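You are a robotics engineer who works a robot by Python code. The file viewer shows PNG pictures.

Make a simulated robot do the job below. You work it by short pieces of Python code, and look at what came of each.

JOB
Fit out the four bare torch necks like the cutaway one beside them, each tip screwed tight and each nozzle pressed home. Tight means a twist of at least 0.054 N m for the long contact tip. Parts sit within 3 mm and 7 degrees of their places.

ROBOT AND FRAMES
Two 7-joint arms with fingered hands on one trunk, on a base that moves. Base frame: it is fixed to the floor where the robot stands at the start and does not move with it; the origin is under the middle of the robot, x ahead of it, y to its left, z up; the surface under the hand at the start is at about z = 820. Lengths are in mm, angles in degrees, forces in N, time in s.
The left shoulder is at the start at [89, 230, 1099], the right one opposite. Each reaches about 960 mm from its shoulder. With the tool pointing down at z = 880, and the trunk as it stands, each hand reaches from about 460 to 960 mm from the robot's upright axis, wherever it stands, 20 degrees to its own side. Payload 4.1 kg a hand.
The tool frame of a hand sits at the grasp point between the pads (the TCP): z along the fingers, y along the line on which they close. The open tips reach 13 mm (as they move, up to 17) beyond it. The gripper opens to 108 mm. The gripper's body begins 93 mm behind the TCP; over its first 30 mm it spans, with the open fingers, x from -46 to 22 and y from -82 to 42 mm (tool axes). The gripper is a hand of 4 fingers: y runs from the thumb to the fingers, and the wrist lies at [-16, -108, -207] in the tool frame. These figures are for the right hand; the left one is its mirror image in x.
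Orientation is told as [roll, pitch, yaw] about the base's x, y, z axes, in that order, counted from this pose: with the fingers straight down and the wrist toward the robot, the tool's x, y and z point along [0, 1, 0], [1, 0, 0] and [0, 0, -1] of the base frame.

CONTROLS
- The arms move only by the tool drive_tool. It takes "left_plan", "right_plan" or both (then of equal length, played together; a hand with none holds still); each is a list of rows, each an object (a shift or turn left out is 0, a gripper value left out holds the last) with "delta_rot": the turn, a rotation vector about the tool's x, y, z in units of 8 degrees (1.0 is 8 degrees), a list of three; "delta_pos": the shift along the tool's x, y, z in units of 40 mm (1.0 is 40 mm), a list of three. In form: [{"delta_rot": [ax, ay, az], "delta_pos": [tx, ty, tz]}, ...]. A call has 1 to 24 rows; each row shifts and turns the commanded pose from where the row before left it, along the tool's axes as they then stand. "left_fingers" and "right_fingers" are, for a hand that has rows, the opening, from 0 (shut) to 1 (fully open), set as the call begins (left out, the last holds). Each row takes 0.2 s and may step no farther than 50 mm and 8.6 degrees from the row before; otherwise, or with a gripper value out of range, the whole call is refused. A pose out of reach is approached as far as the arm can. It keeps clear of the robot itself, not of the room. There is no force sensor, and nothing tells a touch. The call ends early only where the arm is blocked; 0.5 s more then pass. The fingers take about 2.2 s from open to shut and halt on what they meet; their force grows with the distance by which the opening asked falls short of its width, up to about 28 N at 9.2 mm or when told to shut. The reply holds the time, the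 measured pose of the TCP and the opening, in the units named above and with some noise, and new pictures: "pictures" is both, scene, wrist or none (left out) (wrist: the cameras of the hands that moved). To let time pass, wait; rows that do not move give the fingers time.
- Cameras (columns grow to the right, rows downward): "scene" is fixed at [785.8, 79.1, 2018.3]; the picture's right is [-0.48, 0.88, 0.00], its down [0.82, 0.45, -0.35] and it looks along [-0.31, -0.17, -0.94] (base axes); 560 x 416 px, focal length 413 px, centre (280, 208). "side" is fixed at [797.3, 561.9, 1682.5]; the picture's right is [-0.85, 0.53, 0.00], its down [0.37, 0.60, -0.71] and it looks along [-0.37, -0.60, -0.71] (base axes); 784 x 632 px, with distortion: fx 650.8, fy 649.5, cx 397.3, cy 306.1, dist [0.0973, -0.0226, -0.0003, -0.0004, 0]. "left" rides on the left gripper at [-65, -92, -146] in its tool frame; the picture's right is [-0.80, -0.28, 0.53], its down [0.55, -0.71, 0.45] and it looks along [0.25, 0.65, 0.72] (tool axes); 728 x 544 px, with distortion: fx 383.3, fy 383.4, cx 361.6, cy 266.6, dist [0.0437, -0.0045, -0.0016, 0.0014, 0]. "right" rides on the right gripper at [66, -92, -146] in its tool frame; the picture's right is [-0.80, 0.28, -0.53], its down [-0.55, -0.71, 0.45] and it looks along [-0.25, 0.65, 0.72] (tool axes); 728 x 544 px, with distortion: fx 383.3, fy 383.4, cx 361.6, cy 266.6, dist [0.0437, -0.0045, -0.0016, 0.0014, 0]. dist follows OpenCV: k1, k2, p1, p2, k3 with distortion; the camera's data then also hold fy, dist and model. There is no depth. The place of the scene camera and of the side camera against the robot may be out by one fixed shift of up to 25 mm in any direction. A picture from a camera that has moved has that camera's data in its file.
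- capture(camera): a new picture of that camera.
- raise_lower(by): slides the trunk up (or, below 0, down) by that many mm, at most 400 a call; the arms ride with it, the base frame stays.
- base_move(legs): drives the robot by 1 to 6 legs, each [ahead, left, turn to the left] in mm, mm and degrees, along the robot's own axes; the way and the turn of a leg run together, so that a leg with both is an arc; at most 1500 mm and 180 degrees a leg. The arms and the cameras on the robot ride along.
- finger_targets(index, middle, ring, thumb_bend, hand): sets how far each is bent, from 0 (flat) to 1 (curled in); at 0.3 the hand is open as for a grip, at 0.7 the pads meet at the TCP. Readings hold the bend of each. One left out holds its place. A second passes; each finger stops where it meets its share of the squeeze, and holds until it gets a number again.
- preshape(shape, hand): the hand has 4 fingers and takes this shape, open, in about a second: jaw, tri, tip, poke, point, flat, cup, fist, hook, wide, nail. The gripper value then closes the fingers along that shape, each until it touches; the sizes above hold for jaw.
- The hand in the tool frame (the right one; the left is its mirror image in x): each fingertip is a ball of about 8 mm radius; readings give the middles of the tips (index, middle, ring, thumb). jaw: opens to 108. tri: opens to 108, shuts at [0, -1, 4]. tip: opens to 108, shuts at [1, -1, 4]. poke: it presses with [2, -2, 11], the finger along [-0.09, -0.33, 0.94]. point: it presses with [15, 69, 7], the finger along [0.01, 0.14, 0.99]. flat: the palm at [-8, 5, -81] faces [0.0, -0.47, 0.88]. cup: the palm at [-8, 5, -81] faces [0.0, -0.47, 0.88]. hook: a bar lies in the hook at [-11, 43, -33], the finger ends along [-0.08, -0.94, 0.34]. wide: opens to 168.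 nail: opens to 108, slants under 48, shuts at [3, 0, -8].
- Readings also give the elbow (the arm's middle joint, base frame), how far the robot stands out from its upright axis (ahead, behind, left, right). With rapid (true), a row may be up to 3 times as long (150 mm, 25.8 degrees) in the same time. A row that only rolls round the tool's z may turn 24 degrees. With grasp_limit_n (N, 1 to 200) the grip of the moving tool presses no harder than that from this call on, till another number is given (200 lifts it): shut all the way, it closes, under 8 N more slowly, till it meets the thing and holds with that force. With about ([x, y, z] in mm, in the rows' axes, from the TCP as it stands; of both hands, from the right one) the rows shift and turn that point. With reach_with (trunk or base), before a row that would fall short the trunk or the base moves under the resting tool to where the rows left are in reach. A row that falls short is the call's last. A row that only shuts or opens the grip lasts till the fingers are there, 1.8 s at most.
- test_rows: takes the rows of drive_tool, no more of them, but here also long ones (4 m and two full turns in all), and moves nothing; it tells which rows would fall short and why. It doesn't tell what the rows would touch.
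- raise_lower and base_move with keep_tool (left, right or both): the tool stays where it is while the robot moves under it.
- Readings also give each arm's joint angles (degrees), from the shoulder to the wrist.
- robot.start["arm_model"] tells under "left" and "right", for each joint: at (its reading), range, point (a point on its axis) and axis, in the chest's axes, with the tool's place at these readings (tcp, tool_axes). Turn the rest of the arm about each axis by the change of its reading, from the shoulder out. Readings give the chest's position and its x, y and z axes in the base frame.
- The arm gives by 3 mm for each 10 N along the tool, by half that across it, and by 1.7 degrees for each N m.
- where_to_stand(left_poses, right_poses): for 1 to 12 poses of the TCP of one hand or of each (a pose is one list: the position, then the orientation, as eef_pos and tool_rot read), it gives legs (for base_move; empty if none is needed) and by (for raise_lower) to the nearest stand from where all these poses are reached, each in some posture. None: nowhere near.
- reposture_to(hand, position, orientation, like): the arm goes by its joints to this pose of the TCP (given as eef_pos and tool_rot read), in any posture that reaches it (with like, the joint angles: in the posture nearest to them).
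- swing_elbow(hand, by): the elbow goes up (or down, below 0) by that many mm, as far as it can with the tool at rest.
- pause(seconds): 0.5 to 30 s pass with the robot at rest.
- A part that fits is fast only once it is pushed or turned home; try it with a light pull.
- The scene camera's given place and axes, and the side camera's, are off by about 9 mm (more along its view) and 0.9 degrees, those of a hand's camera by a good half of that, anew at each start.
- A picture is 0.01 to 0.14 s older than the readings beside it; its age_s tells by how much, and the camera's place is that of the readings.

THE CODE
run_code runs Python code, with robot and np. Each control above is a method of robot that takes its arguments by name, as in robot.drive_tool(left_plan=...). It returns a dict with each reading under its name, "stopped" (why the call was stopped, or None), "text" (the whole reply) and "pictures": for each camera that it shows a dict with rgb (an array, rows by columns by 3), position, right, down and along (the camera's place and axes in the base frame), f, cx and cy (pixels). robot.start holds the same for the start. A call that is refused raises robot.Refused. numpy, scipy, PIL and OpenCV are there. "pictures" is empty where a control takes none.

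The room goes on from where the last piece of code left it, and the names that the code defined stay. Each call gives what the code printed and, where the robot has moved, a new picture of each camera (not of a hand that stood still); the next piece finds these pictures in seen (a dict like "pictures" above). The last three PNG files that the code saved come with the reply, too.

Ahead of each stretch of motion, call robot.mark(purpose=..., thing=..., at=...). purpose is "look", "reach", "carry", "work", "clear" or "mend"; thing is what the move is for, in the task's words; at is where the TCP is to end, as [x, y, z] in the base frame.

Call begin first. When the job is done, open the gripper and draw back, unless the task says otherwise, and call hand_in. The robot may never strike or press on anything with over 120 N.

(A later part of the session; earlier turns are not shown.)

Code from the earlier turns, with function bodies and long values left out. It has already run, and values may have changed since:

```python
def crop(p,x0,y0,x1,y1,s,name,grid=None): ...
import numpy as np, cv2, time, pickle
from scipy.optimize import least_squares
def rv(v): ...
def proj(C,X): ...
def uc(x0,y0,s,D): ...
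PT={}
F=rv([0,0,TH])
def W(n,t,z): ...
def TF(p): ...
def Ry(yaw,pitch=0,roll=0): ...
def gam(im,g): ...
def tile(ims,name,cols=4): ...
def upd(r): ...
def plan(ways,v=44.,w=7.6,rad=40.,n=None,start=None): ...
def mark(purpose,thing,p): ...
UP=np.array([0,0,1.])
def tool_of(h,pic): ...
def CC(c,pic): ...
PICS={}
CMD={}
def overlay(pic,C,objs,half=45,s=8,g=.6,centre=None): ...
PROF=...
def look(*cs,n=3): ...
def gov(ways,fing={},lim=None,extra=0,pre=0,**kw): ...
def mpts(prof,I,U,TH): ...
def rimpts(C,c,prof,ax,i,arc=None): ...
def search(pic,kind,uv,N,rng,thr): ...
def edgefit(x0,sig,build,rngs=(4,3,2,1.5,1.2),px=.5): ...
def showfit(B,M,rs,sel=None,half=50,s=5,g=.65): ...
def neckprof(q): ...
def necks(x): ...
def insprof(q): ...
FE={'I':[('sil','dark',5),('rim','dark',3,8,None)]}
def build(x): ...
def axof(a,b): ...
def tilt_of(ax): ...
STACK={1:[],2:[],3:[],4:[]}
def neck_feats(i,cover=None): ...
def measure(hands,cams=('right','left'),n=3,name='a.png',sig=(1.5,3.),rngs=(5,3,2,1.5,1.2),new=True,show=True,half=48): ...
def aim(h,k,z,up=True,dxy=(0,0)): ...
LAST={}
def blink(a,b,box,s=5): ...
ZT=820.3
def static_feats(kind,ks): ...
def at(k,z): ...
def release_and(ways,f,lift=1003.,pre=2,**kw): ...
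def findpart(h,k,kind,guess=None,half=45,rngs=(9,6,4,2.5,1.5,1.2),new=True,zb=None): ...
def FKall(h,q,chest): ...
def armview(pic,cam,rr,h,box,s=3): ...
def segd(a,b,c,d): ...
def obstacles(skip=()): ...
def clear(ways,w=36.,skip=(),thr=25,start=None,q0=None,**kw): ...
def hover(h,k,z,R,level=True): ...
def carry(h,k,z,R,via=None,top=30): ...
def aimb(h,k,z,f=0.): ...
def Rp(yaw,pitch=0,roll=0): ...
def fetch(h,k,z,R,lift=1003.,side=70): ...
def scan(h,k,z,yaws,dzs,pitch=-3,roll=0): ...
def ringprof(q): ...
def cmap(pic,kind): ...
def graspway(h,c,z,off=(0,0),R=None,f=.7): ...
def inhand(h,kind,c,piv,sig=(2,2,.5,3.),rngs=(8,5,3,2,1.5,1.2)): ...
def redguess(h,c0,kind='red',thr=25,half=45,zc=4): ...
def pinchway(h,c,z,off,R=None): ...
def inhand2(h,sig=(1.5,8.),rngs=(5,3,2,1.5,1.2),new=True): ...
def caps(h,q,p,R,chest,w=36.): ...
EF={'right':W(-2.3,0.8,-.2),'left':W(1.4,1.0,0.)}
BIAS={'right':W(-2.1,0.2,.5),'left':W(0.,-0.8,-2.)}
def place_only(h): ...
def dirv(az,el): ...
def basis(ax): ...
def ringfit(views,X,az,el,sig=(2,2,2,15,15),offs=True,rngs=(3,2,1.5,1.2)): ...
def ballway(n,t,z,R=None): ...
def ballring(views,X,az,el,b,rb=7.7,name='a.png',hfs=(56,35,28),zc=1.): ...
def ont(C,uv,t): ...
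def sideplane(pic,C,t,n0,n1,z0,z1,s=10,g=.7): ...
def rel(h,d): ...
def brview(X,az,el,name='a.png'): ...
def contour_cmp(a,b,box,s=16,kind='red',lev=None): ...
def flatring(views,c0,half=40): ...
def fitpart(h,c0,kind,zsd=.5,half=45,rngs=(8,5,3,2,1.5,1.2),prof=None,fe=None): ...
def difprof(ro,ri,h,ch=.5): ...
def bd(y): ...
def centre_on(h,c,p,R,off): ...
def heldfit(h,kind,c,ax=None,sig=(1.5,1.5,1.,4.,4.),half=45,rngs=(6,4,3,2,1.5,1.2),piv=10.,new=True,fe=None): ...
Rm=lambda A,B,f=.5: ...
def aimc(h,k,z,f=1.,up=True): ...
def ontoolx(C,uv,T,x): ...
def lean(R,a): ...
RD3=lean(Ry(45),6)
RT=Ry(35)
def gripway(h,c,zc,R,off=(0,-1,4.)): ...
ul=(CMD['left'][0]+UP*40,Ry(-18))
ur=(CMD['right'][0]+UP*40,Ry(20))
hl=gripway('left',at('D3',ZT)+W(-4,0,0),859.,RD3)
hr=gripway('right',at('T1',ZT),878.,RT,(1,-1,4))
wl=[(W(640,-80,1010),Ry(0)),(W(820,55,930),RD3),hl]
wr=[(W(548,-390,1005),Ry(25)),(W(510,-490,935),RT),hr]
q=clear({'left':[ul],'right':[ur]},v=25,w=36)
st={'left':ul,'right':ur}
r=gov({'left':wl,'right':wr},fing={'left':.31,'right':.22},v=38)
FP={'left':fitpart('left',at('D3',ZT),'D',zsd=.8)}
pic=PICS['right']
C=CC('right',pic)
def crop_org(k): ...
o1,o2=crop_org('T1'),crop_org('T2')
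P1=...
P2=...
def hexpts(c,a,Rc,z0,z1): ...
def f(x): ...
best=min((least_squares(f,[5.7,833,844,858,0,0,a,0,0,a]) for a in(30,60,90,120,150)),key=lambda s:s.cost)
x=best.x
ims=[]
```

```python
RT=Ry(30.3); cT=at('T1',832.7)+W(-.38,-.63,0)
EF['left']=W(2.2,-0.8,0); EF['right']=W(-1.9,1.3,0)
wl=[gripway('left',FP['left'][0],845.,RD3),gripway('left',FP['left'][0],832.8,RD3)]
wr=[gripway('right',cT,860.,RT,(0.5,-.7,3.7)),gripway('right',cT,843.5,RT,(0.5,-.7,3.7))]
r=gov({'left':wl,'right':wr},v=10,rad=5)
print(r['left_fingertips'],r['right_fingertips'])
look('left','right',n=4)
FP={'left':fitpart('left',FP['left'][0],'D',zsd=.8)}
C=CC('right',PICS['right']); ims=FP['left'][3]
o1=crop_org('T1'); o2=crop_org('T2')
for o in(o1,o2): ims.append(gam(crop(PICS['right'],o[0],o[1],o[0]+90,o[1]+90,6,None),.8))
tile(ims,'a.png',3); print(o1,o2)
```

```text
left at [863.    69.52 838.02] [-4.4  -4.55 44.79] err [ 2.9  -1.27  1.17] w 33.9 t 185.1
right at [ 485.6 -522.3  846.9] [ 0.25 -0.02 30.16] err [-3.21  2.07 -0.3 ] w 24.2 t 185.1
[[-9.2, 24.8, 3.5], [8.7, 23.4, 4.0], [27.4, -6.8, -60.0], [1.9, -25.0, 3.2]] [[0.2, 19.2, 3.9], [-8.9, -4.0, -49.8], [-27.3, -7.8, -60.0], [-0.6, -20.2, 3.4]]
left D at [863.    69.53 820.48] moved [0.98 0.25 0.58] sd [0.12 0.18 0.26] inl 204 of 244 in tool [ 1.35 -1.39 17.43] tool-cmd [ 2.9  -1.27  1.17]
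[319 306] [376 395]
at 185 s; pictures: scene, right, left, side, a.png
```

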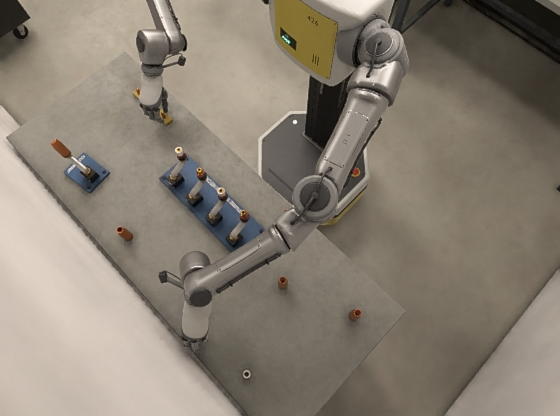

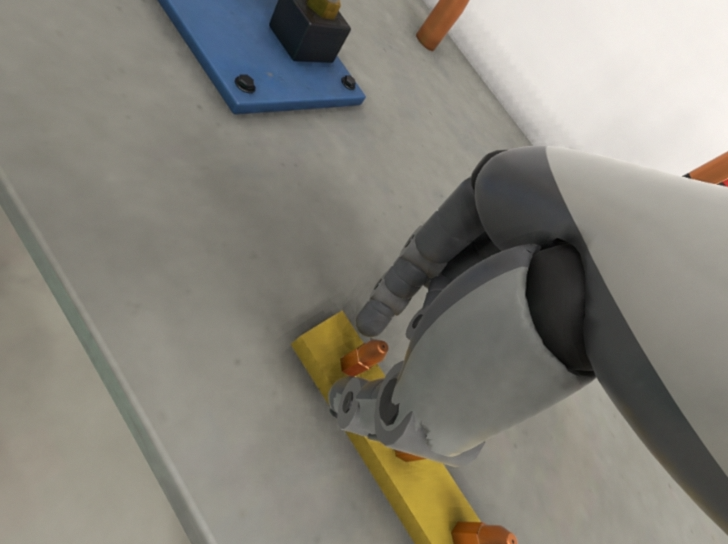

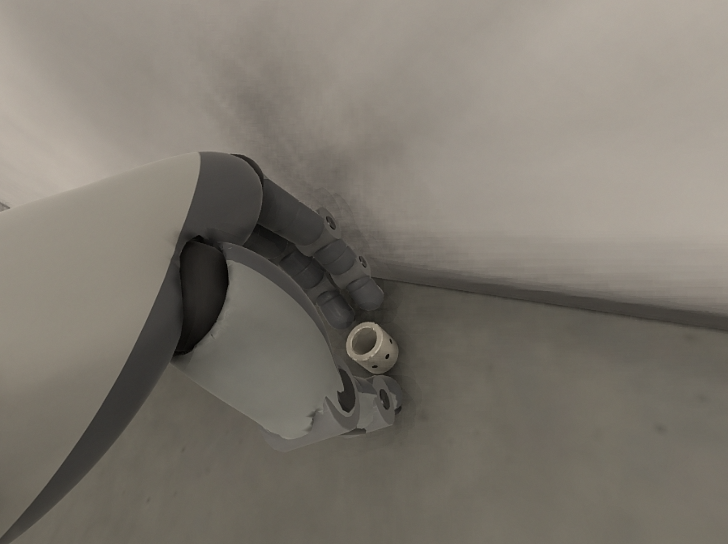

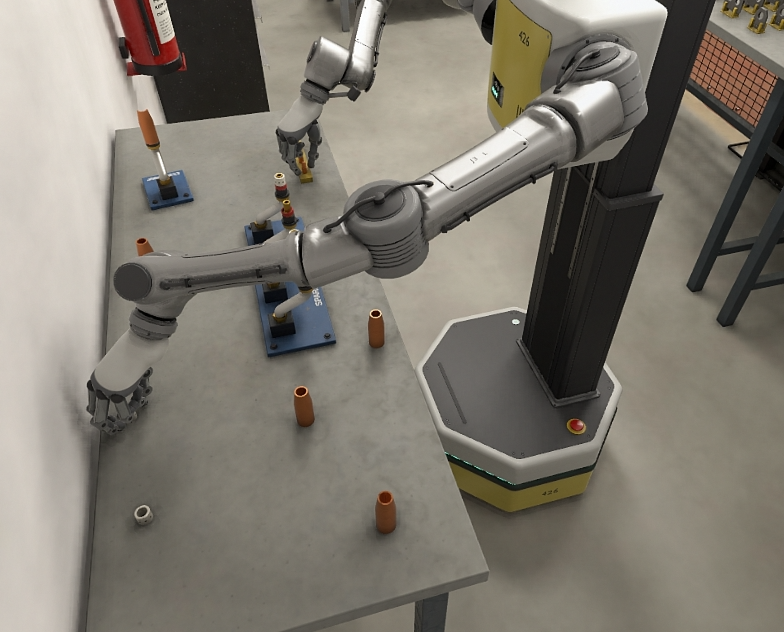

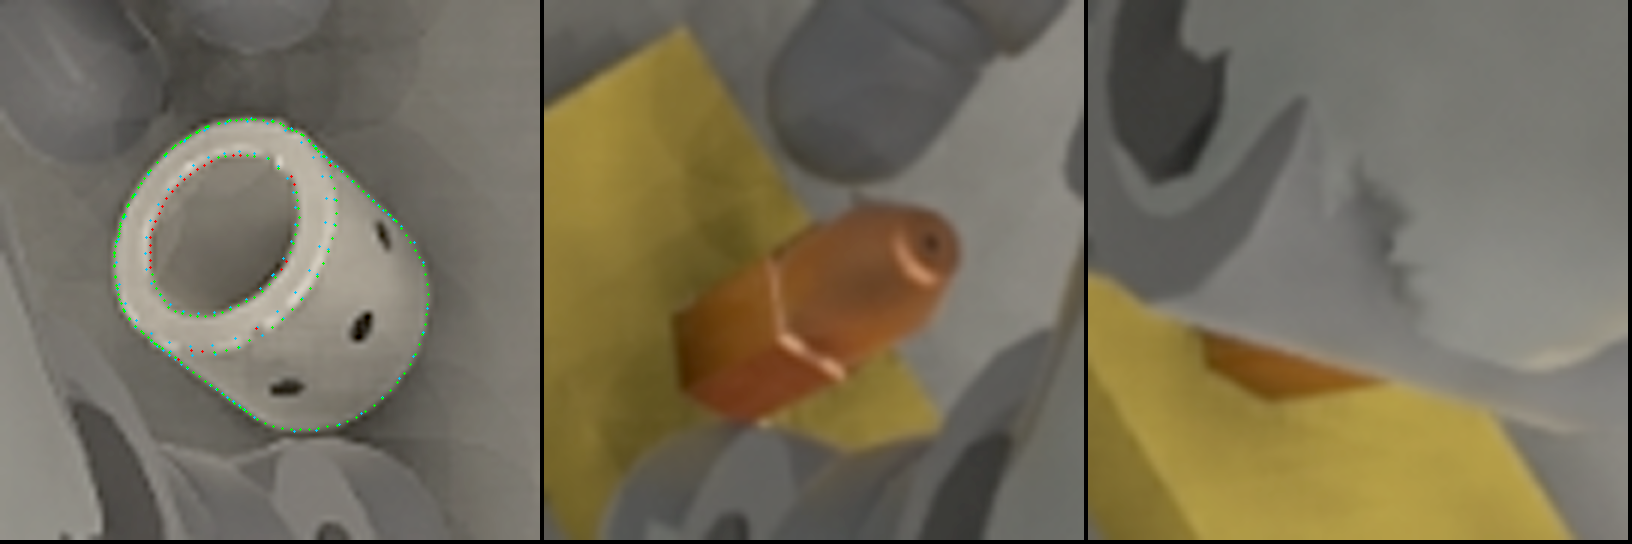

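```python
src10='''
def tipmodel(s,stub=False):
    Rc,hh,rb,hb,rt,ht=s[:6]
    cir=lambda r,z,n=24,a0=0:np.c_[r*np.cos(np.radians(a0+np.arange(n)*360/n)),r*np.sin(np.radians(a0+np.arange(n)*360/n)),np.full(n,z)]
    parts=[np.r_[cir(Rc,0,6),cir(Rc,hh,6)],np.r_[cir(rb,hh-.5),cir(rb,hb),cir(rt,ht)]]
    if stub: parts.append(np.r_[cir(s[6]-.6,-s[7]),cir(s[6],-s[7]+.6),cir(s[6],.5)])
    return parts
def polysil(C,c,Rp_,parts,step=1.0):
    H=[];out=[]
    for V in parts:
        uv=proj(C,c+V@Rp_.T); idx=cv2.convexHull(uv.astype(np.float32),returnPoints=False).ravel(); H.append((uv,idx))
    for k,(uv,idx) in enumerate(H):
        cen=uv[idx].mean(0)
        for i,j in zip(idx,np.roll(idx,-1)):
            d=uv[j]-uv[i]; L=np.linalg.norm(d)
            if L<.3: continue
            n=np.array([d[1],-d[0]])/L; n*=np.sign(n@(uv[i]-cen)); m=max(1,int(round(L/step)))
            for u in (np.arange(m)+.5)/m:
                q=uv[i]+u*d
                if L>5 and min(u,1-u)*L<1.: continue
                if any(kk!=k and max(cv2.pointPolygonTest(H[kk][0][H[kk][1]].astype(np.float32),tuple(float(v) for v in q+e*n),True) for e in(0.,1.5))>-.2 for kk in range(len(H))): continue
                out.append((k,i,j,u,n[0],n[1]))
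    return np.array(out)
def polypts(S,parts):
    V=np.concatenate(parts); o=np.r_[0,np.cumsum([len(p) for p in parts])][S[:,0].astype(int)]
    return V[o+S[:,1].astype(int)]*(1-S[:,3:4])+V[o+S[:,2].astype(int)]*S[:,3:4]
def edgefit2(x0,sig,build,rngs=(4,3,2,1.5,1.2),px=.5,thr=7,kind='red'):
    """build(x) -> list of (pic,C,c,R,parts,opts)"""
    x=np.array(x0,float); x0=np.array(x0,float); sig=np.array(sig,float)
    for rng in rngs:
        M=[]
        for k,(pic,C,c,Rp_,parts,op) in enumerate(build(x)):
            S=polysil(C,c,Rp_,parts); P=polypts(S,parts); uv=proj(C,c+P@Rp_.T); N=S[:,4:6]
            E,ok=search(pic,op.get('kind',kind),uv,N,rng,op.get('thr',thr))
            if 'zmin' in op: ok&=P[:,2]>=op['zmin']
            if 'hide' in op: ok&=~op['hide'](C,c+P@Rp_.T)
            if ok.sum(): M.append((k,S[ok],None,None,N[ok],E[ok]))
        def res(x):
            B=build(x); return [((proj(B[k][1],B[k][2]+polypts(S,B[k][4])@B[k][3].T)-E)*N).sum(1) for k,S,_,_,N,E in M]
        for it in range(3):
            r=np.concatenate(res(x)); sc=max(.35,rng*(.6,.35,.25)[it]); wts=1/np.sqrt(1+(r/sc)**2)**(1 if it==0 else 2)
            s=least_squares(lambda y:np.r_[np.concatenate(res(y))*wts/px,(y-x0)/sig],x,max_nfev=4,x_scale=sig); x=s.x
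    return x,np.sqrt(np.diag(np.linalg.inv(s.jac.T@s.jac))),M,res(x)
def showfit2(B,M,rs,half=40,s=7,g=.75):
    ims=[]
    for k,(pic,C,c,Rp_,parts,op) in enumerate(B):
        c0=np.round(proj(C,c+Rp_[:,2]*9)).astype(int); H,Wd=pic['rgb'].shape[:2]
        x0=int(np.clip(c0[0]-half,0,Wd-2*half)); y0=int(np.clip(c0[1]-half,0,H-2*half))
        im=np.ascontiguousarray(gam(crop(pic,x0,y0,x0+2*half,y0+2*half,s,None),g))
        def dot(u,col): cv2.circle(im,(int(round((u[0]-x0+.5)*s-.5)),int(round((u[1]-y0+.5)*s-.5))),1,col,-1)
        for u in proj(C,c+polypts(polysil(C,c,Rp_,parts),parts)@Rp_.T): dot(u,(0,200,255))
        V=parts[0]; cam=Rp_.T@(C['t']-c)
        for i in range(6):
            if V[i,:2]@cam[:2]>0:
                for u in np.linspace(0,1,7): dot(proj(C,c+Rp_@(V[i]*(1-u)+V[i+6]*u)),(255,255,255))
        for m,r in zip(M,rs):
            if m[0]==k:
                for u,e in zip(m[5],r): dot(u,(0,255,0) if abs(e)<.6 else (255,0,255))
        ims.append(im)
    return ims
def tipR(a,b,spin): return rv(F@np.array([a,b,0.]))@F@rv([0,0,spin])
'''
exec(src10); open('lib10.py','w').write(src10)
picA=pic; CA=CC('right',picA); picB=PICS['right']; CB=CC('right',picB)
s0=np.array([5.8,14.8,4.8,21,2.9,27.8])
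def bd(y):
    parts=tipmodel(s0+y[:6]); CA2=dict(CA); CA2['t']=CA['t']+y[15:18]
    return [(picB,CB,at('T1',832.5+y[6])+W(y[7],y[8],0),tipR(0,0,y[9]),parts,{}),(picA,CA2,at('T1',832.5+y[6])+W(y[7],y[8],0),tipR(0,0,y[9]),parts,{}),
            (picA,CA2,at('T2',832.5+y[6])+W(y[10],y[11],0),tipR(0,0,y[9]),parts,{}),(picB,CB,at('T3',832.5+y[6])+W(y[12],y[13],0),tipR(0,0,y[9]),parts,{})]
y,sd,M,rs=edgefit2(np.zeros(18),[.5,1,.5,2,.5,1.5,2,1.5,1.5,5,1.5,1.5,1.5,1.5,1,1,1,1],bd,rngs=(6,4,3,2,1.5,1.2))
print(s0+y[:6],'z',832.5+y[6],y[7:14],y[15:],sd)
tile(showfit2(bd(y),M,rs,half=36,s=6),'a.png',4)
p,R=tool_of('right',picB); cT=bd(y)[0][2]; print('in tool',R.T@(cT-p))
```

```text
[ 5.83 14.92  4.89 21.76  2.61 27.61] z 831.9626766935125 [-1.35 -2.16 -2.11 -0.53 -1.29 -0.76 -1.25] [-1.48 -1.02 -0.5 ] [0.05 0.37 0.06 0.33 0.13 0.33 0.93 0.63 0.09 1.03 0.64 0.38 0.63 0.61 1.   0.49 0.2  0.77]
in tool [-1.72 -1.56 14.93]
at 185 s; pictures: a.png
```

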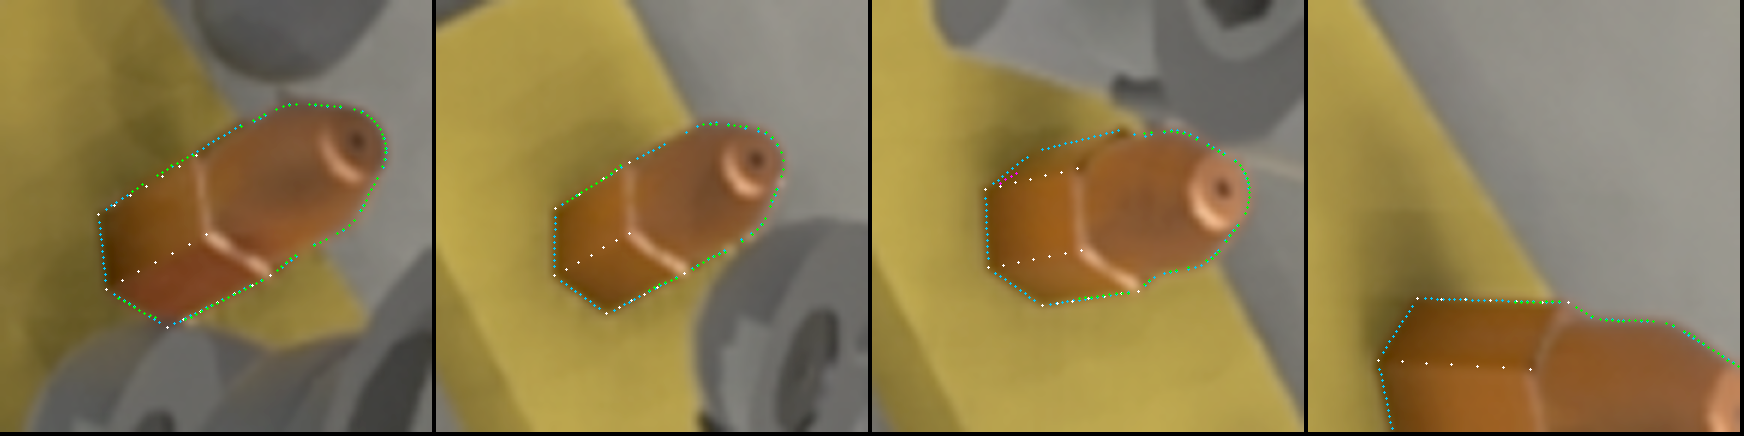

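```python
TS=np.r_[s0+y[:6],3.5,10.]
wr=centre_on('right',cT,p,R,(0.5,-0.7,13.9))
wl=centre_on('left',FP['left'][0]+UP*12.3,*FP['left'][1:3],(0,-1.3,4.))
print(TF(wl[0]-CMD['left'][0]),TF(wr[0]-CMD['right'][0]))
r=gov({'left':[wl],'right':[wr]},fing={'left':0,'right':0},lim=10,extra=6)
print(r['left_fingertips'],r['right_fingertips'])
look('right',n=3); picG=PICS['right']
mark('carry','diffuser and contact tip',PT['N2']+UP*-5)
r=gov({'left':[rel('left',(-6,0,22))],'right':[rel('right',(0,0,22))]},v=8)
print(r['left_fingertips'],r['right_fingertips'])
ims=heldfit('left','D',FP['left'][2].T@(FP['left'][0]-FP['left'][1]),ax=FP['left'][2].T@UP)
look('right',n=4)
for pc in(picG,PICS['right']): ims.append(gam(crop(pc,310,310,400,400,6,None),.8))
tile(ims,'a.png',3)
```

```text
[ 0.48  0.92 -1.16] [ 0.37 -2.35 -1.04]
left at [863.68  72.14 836.32] [-4.43 -4.57 44.81] err [3.1  0.43 0.63] w 13.0 t 187.0
right at [ 487.66 -525.43  845.63] [ 0.15 -0.07 30.15] err [-1.52  1.28 -0.53] w 7.6 t 187.0
[[-9.2, 10.4, 5.2], [9.9, 11.8, 4.3], [27.5, -7.5, -65.4], [0.1, -16.0, 2.6]] [[0.7, 11.6, 5.8], [-8.7, -3.8, -59.3], [-27.2, -7.2, -67.7], [0.7, -12.1, 3.4]]
left at [857.61  72.48 858.64] [-4.42 -4.54 44.82] err [3.03 0.77 0.95] w 11.0 t 188.3
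right at [ 487.37 -526.31  867.56] [ 0.21 -0.09 30.17] err [-1.81  0.41 -0.6 ] w 8.3 t 188.3
[[-9.2, 10.4, 5.2], [9.9, 11.8, 4.3], [26.7, -5.4, -71.4], [0.1, -16.0, 2.6]] [[1.2, 11.1, 3.1], [-9.9, -2.8, -59.9], [-27.0, -6.5, -69.5], [-0.1, -12.8, 2.8]]
left D in hand [ 0.56 -1.63 16.09] axis (deg in x,y) [-4.76  2.63] sd [0.19 0.33 0.47 0.53 0.35] inl 138 of 177
at 188 s; pictures: scene, right, left, side, a.png
```

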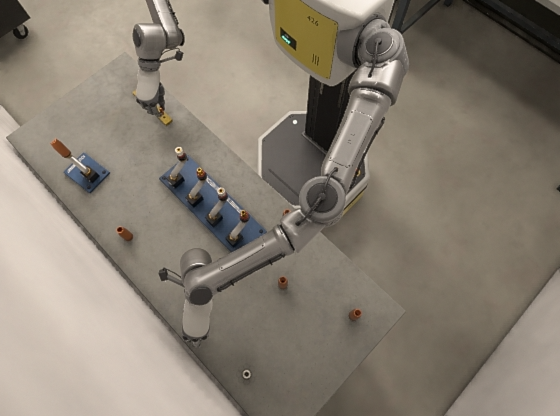

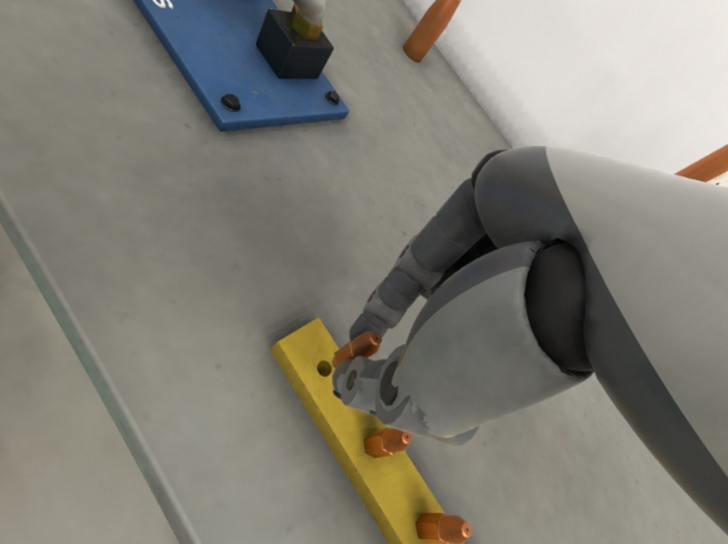

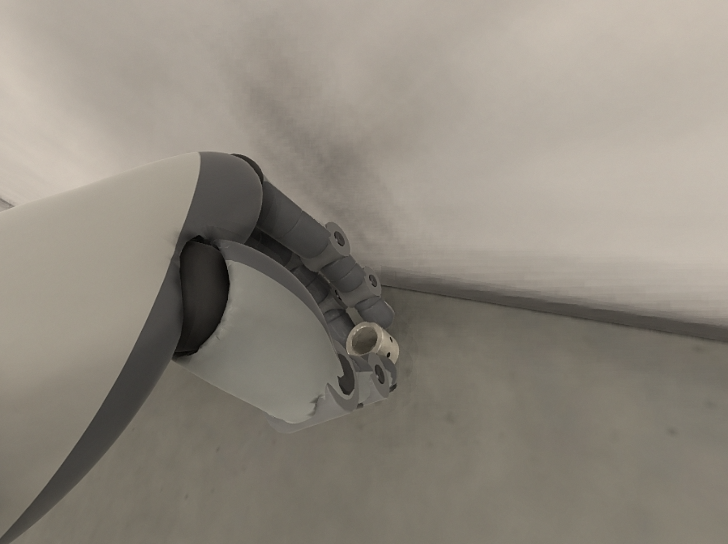

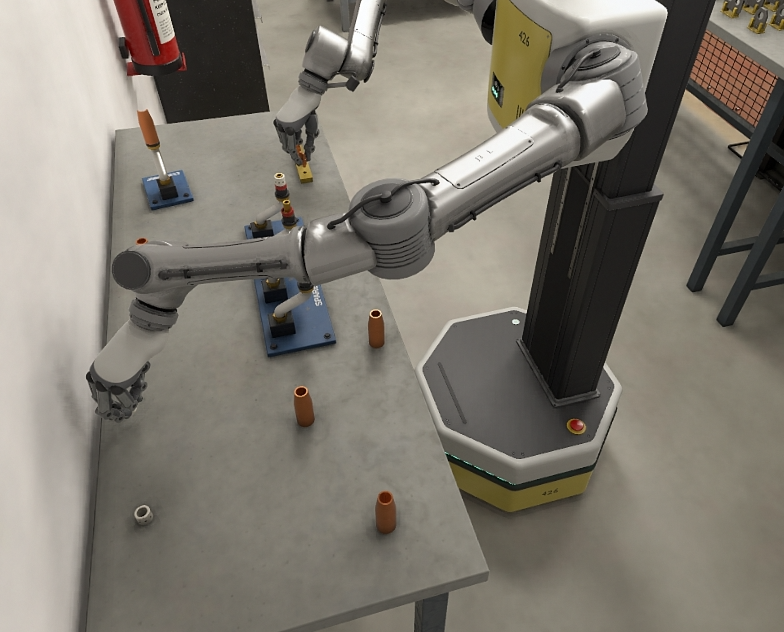

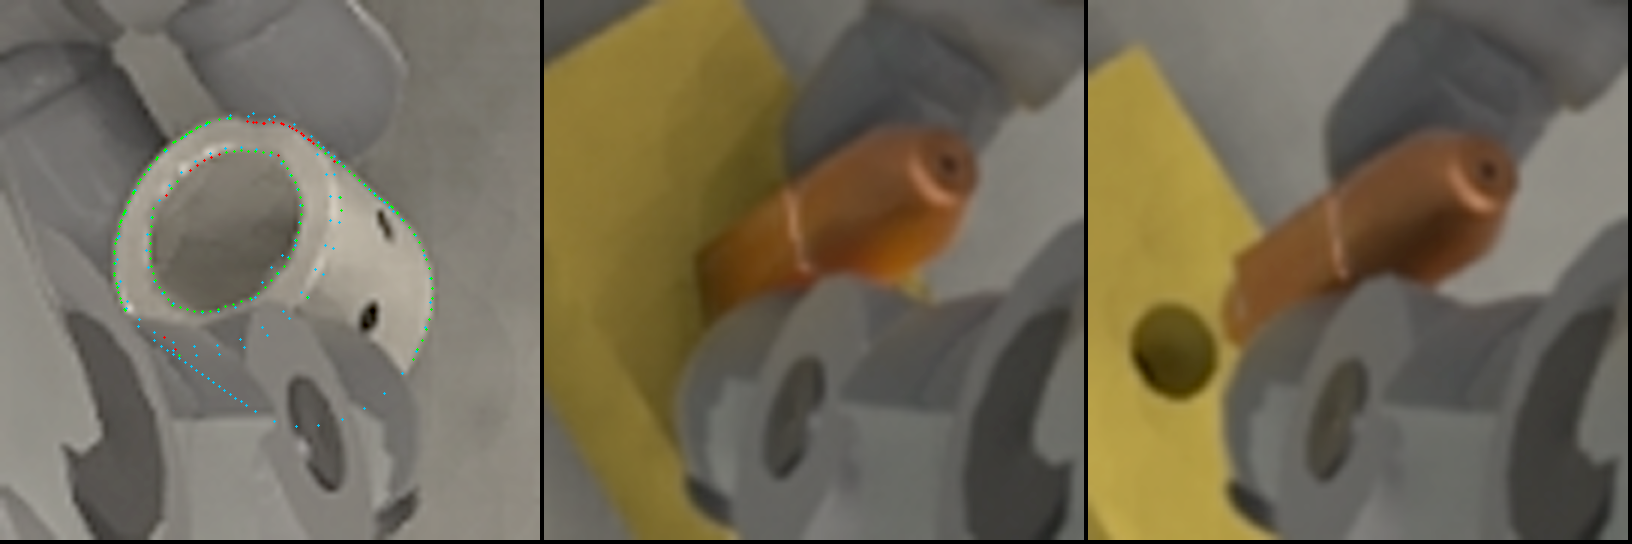

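```python
hl=hover('left',2,10,Ry(-20))
wl=[(W(820,55,930),CMD['left'][1]),(W(650,-130,1020),Rm(CMD['left'][1],hl[1],.7)),(hl[0]+W(6,8,20),hl[1]),hl]
wr=[(W(500,-505,925),CMD['right'][1]),(W(556,-405,1002),Ry(22))]
clear({'left':wl,'right':wr},v=34,w=20)
t=robot.test_rows(**plan({'left':wl,'right':wr},start=CMD,v=34))['text']; print(t[:60])
if t.startswith('every'):
    r=gov({'left':wl,'right':wr},v=34)
    print(r['left_fingertips'],r['right_fingertips'])
    def static_feats(kind,ks):
        if kind=='D' and 'Z' not in ks: return [('sil','light',8,9,19)]
        return []
    measure(['left'])
    uv=np.round(proj(LAST['Cs']['left'],LAST['TT']['right'][0]-UP*8)).astype(int); x0,y0=np.clip(uv-45,0,[728-90,544-90])
    tile([gam(crop(PICS['left'],x0,y0,x0+90,y0+90,7,None),.75)],'b.png',1)
```

```text
17 rows; end q {'left': [81.0, 50.0, -69.0, 115.0, -122.0, 69.0, -111.0], 'right': [58.0, 66.0, -58.0, 139.0, 50.0, -75.0, 65.0]} near: {('left', 'idx1', 'wall'): (19, 0), ('left', 'idx2', 'wall'): (21, 0), ('left', 'thumb2', 'N2'): (20, 16), ('left', 'idx2', 'N2'): (22, 16), ('left', 'mid2', 'N2'): (21, 16)}
every row is in reach
left fingertips at the last pose, as n
left at [ 556.7 -226.   994.5] [ -4.15  -2.94 -19.92] err [-0.32 -1.32 -3.49] w 11.1 t 192.2
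right at [ 555.4  -404.41 1003.67] [ 0.33  0.18 22.05] err [-0.6   0.59  1.67] w 8.4 t 192.2
[[-9.3, 11.4, 5.5], [9.9, 11.8, 4.3], [26.7, -5.4, -71.4], [0.1, -16.0, 2.6]] [[1.2, 11.1, 3.1], [-9.9, -2.8, -59.9], [-27.0, -6.5, -69.5], [-0.1, -12.8, 2.8]]
right cam fix [ 0.2   0.48 -1.37] [ 0.04 -0.07 -0.01] sd [0.33 0.2  0.3 ] true-cmd [-0.24  1.15  0.41]
left cam fix [ 0.09 -0.76 -0.42] [-0.1  -0.02  0.02] sd [0.24 0.37 0.16] true-cmd [-0.18 -2.29 -3.9 ]
static pts 397 med 0.14
left D vs N2 [-0.89 -1.75  7.72] tilt [1.5  0.46] moved in hand [-0.04 -0.62 -0.66] [1.12 0.98] sd [0.06 0.05 0.07 0.25 0.29] pts [(0, 93), (0, 59), (0, 36), (1, 70), (1, 58), (1, 32)]
at 192 s; pictures: scene, right, left, side, a.png, b.png
```

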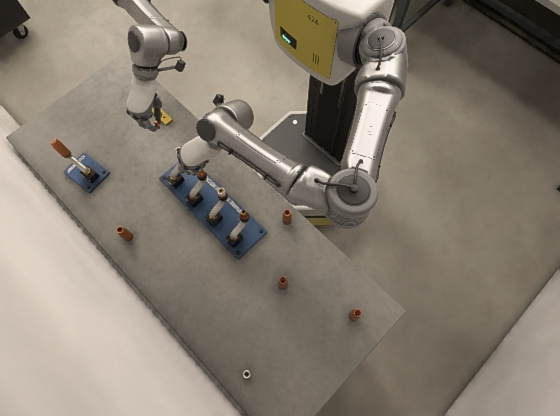

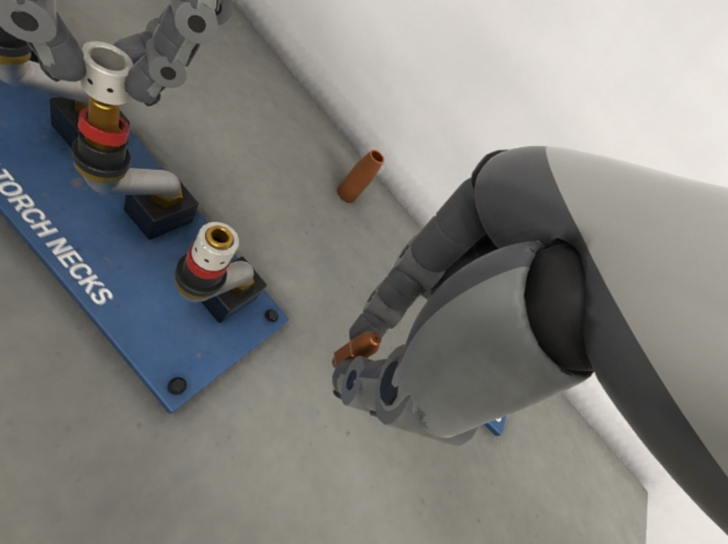

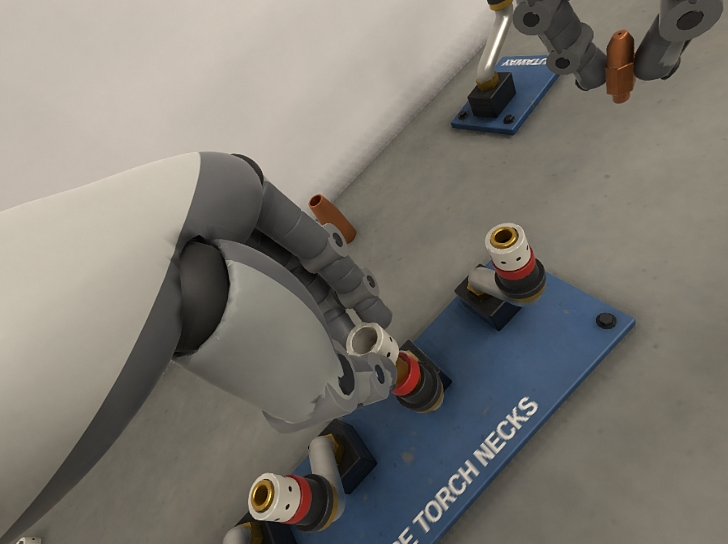

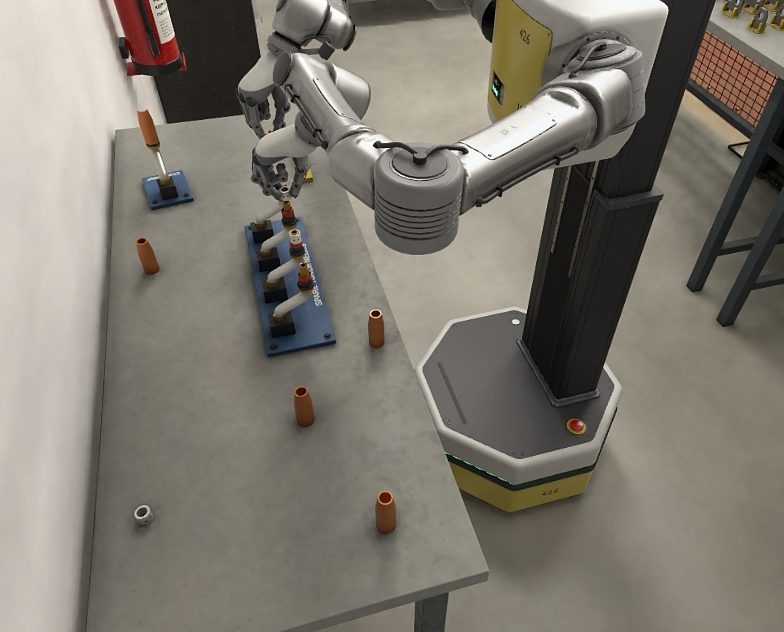

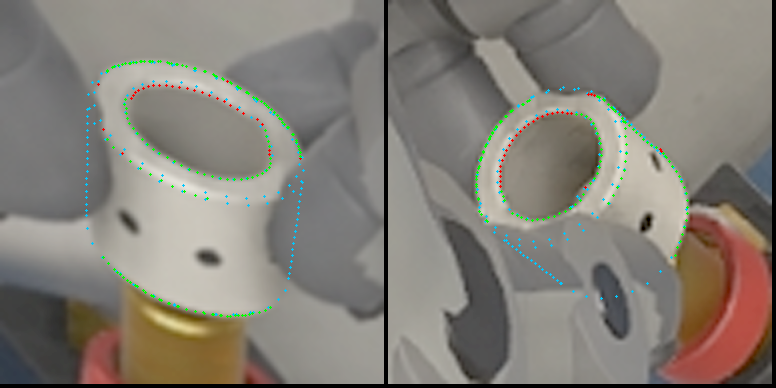

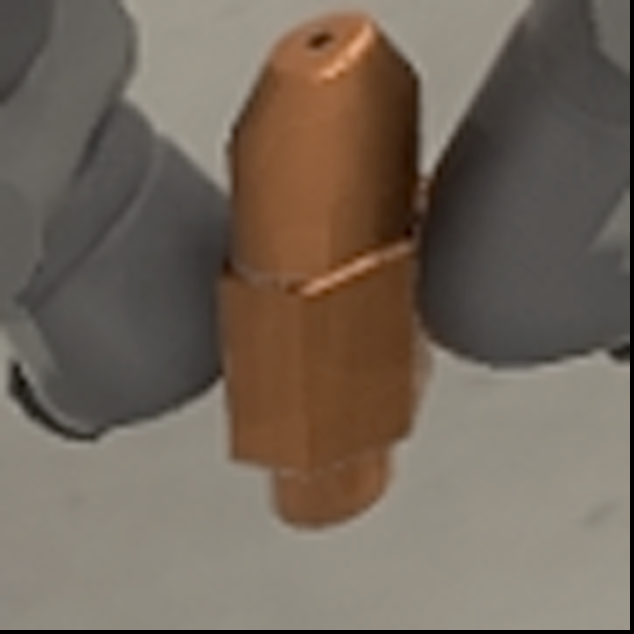

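```python
BIAS['left']=W(0.35,-0.45,-1.4)
r=gov({'left':[aimc('left',2,6.5),aimc('left',2,2.2)]},v=2.2,w=1.5,rad=.5)
measure(['left'])
```

```text
left at [ 556.83 -223.31  987.56] [ -5.5   -3.68 -19.83] err [-0.39  0.95 -2.36] w 10.4 t 193.9
right cam fix [ 0.11  0.3  -1.52] [ 0.06 -0.05 -0.01] sd [0.37 0.21 0.31] true-cmd [-0.33  0.64  0.03]
left cam fix [ 0.47 -1.   -0.71] [-0.09 -0.   -0.03] sd [0.24 0.36 0.16] true-cmd [ 0.09 -0.34 -3.09]
static pts 376 med 0.14
left D vs N2 [-0.39 -0.52  0.11] tilt [-1.73  0.97] moved in hand [-0.66  0.2   0.43] [-1.71  0.73] sd [0.06 0.04 0.07 0.24 0.26] pts [(0, 101), (0, 59), (0, 33), (1, 71), (1, 57), (1, 28)]
at 194 s; pictures: scene, left, side, a.png
```

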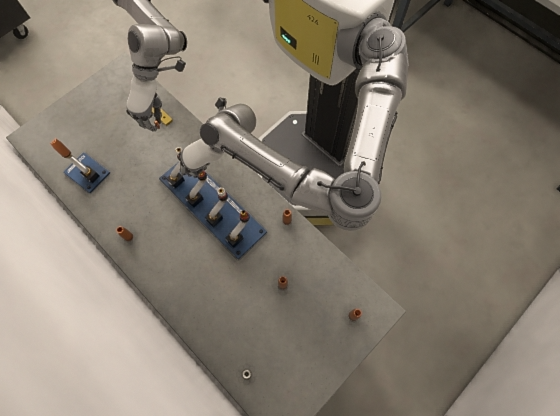

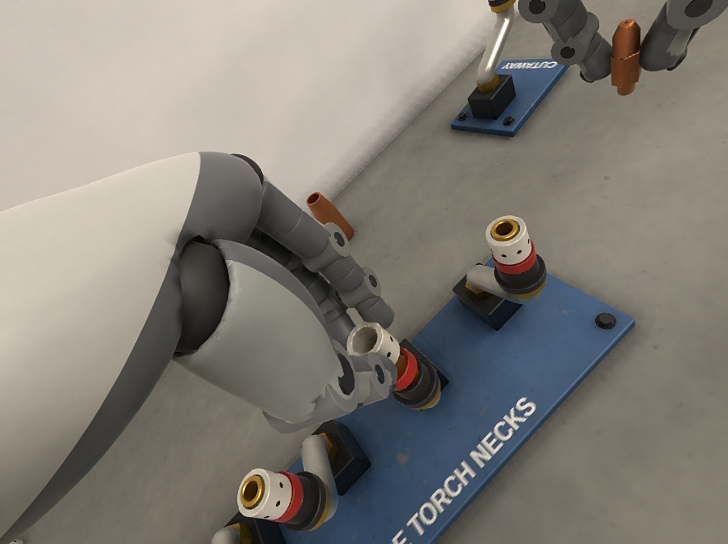

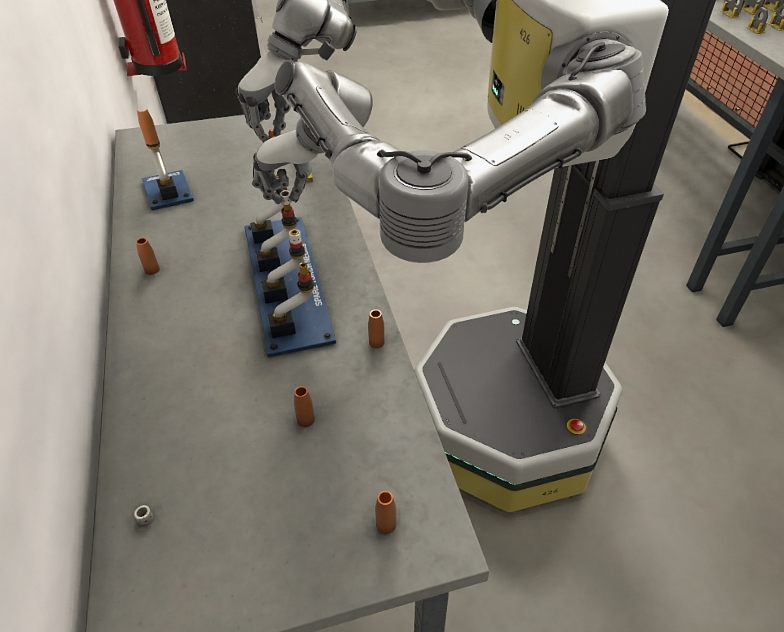

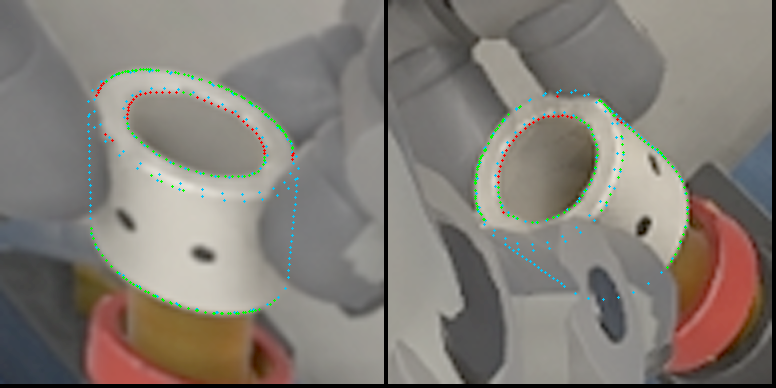

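```python
r=gov({'left':[aimc('left',2,-1.0,f=0,up=False),aimc('left',2,-12,f=0,up=True)]},v=2.6,w=1.5,rad=.5)
print(r['left_fingertips'])
STACK[2].append(('D',-20*UP,UP))
SF0=static_feats
def static_feats(kind,ks): return []
measure(['left'])
```

```text
left at [ 556.61 -223.9   976.19] [ -4.03  -4.15 -19.92] err [-0.69  0.41 -1.69] w 10.7 t 195.8
[[-8.9, 11.6, 4.4], [8.8, 11.5, 4.2], [26.7, -5.4, -71.4], [0.1, -16.0, 2.6]]
right cam fix [ 0.38  0.31 -0.78] [-0.07 -0.01  0.05] sd [0.43 0.42 0.49] true-cmd [-0.17  0.44  0.74]
left cam fix [ 0.42 -0.78 -0.54] [-0.09 -0.01  0.02] sd [0.37 0.42 0.25] true-cmd [-0.24 -0.57 -2.22]
static pts 147 med 0.10
left D vs N2 [ -0.27  -0.18 -11.19] tilt [ 0.07 -0.71] moved in hand [0.3  0.   0.04] [ 0.58 -0.74] sd [0.06 0.04 0.07 0.22 0.26] pts [(0, 104), (0, 55), (0, 36), (1, 70), (1, 58), (1, 31)]
at 196 s; pictures: scene, left, side, a.png
```

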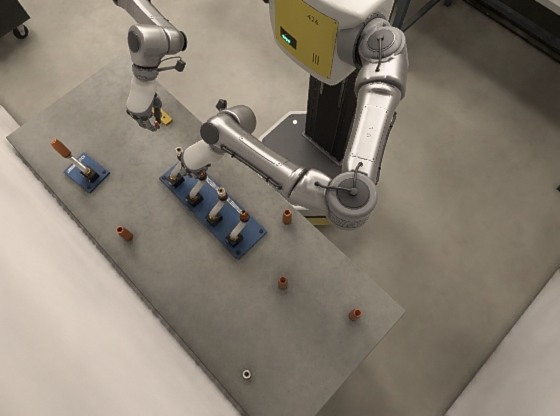

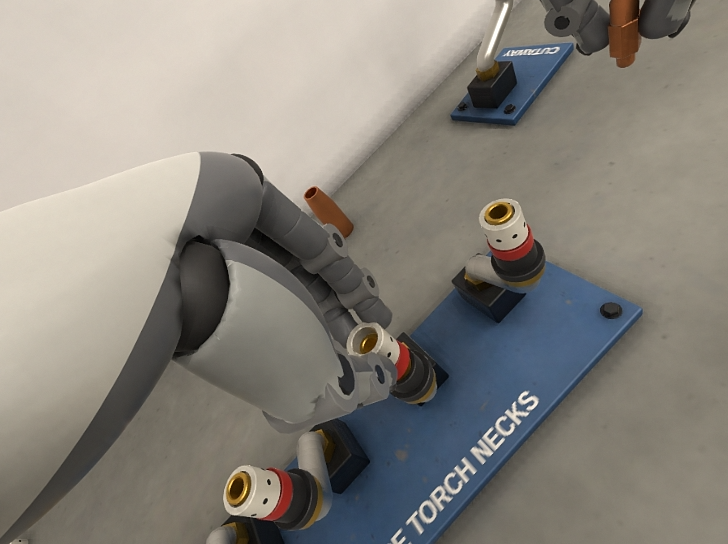

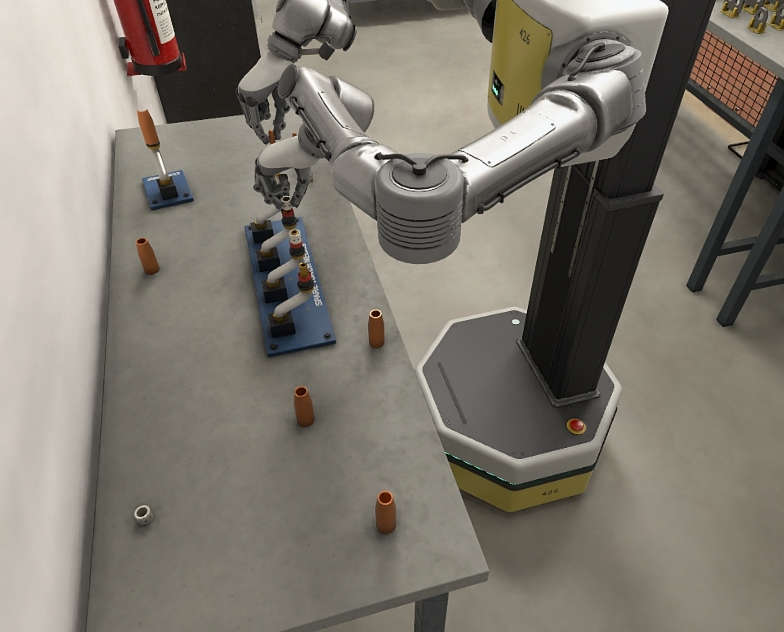

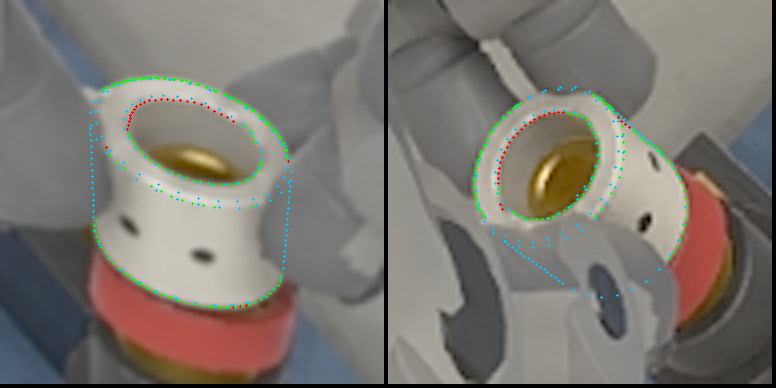

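```python
mark('work','diffuser and red ring on neck 2',aim('left',2,-20.8,up=False)[0])
r=gov({'left':[aim('left',2,-20.8,up=False)]},v=2.2,w=1.5)
print(r['left_fingertips'])
measure(['left'])
def stackfit(k,kinds,z0s,name='b.png',half=50):
    P,Cs=LAST['P'],LAST['Cs']; out={}
    for kind,z0 in zip(kinds,z0s):
        fe={'R':[('sil','red',6)],'D':FE['D'][:1],'I':[('sil','dark',5,0,12)]}[kind]
        bd=lambda y:[(P[c],Cs[c],PT['N%d'%k]+UP*z0+y[:3],PROF[kind],axof(*y[3:]),fe+([('rim','red',6,2,(0,70)),('rim','unred',6,4,(0,70))] if kind=='R' else [])) for c in P]
        y,sd,M,rs=edgefit(np.zeros(5),[.5,.5,2,5,5],bd,rngs=(5,3,2,1.5,1.2))
        print('N%d'%k,kind,'z %.2f'%(z0+y[2]),'xy',TF(y[:3])[:2],'tilt',y[3:],'sd',sd,'n',sum(len(r) for r in rs))
        tile(showfit(bd(y),M,rs,half=half,s=5),name,2)
stackfit(2,['R'],[-27.9])
```

```text
left at [ 557.77 -224.44  967.07] [ -3.66  -4.3  -19.97] err [ 0.2  -0.31 -1.18] w 10.5 t 197.5
[[-10.3, 10.9, 4.8], [9.6, 12.2, 3.9], [26.7, -5.4, -71.4], [0.1, -16.0, 2.6]]
right cam fix [ 0.65  0.09 -0.8 ] [-0.09 -0.03  0.03] sd [0.42 0.42 0.48] true-cmd [-0.36  0.23  0.73]
left cam fix [-0.5  -0.02 -0.59] [-0.03  0.06 -0.01] sd [0.35 0.4  0.25] true-cmd [-0.45 -0.43 -1.9 ]
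static pts 149 med 0.09
left D vs N2 [ -0.23  -0.03 -19.86] tilt [ 0.32 -0.81] moved in hand [-0.32  0.07 -0.61] [-0.12  0.09] sd [0.07 0.04 0.09 0.28 0.27] pts [(0, 77), (0, 48), (0, 23), (1, 67), (1, 43), (1, 24)]
N2 R z -28.42 xy [0.26 0.09] tilt [-1.08 -0.85] sd [0.1  0.08 0.16 0.58 0.61] n 166
at 197 s; pictures: scene, left, side, a.png, b.png
```

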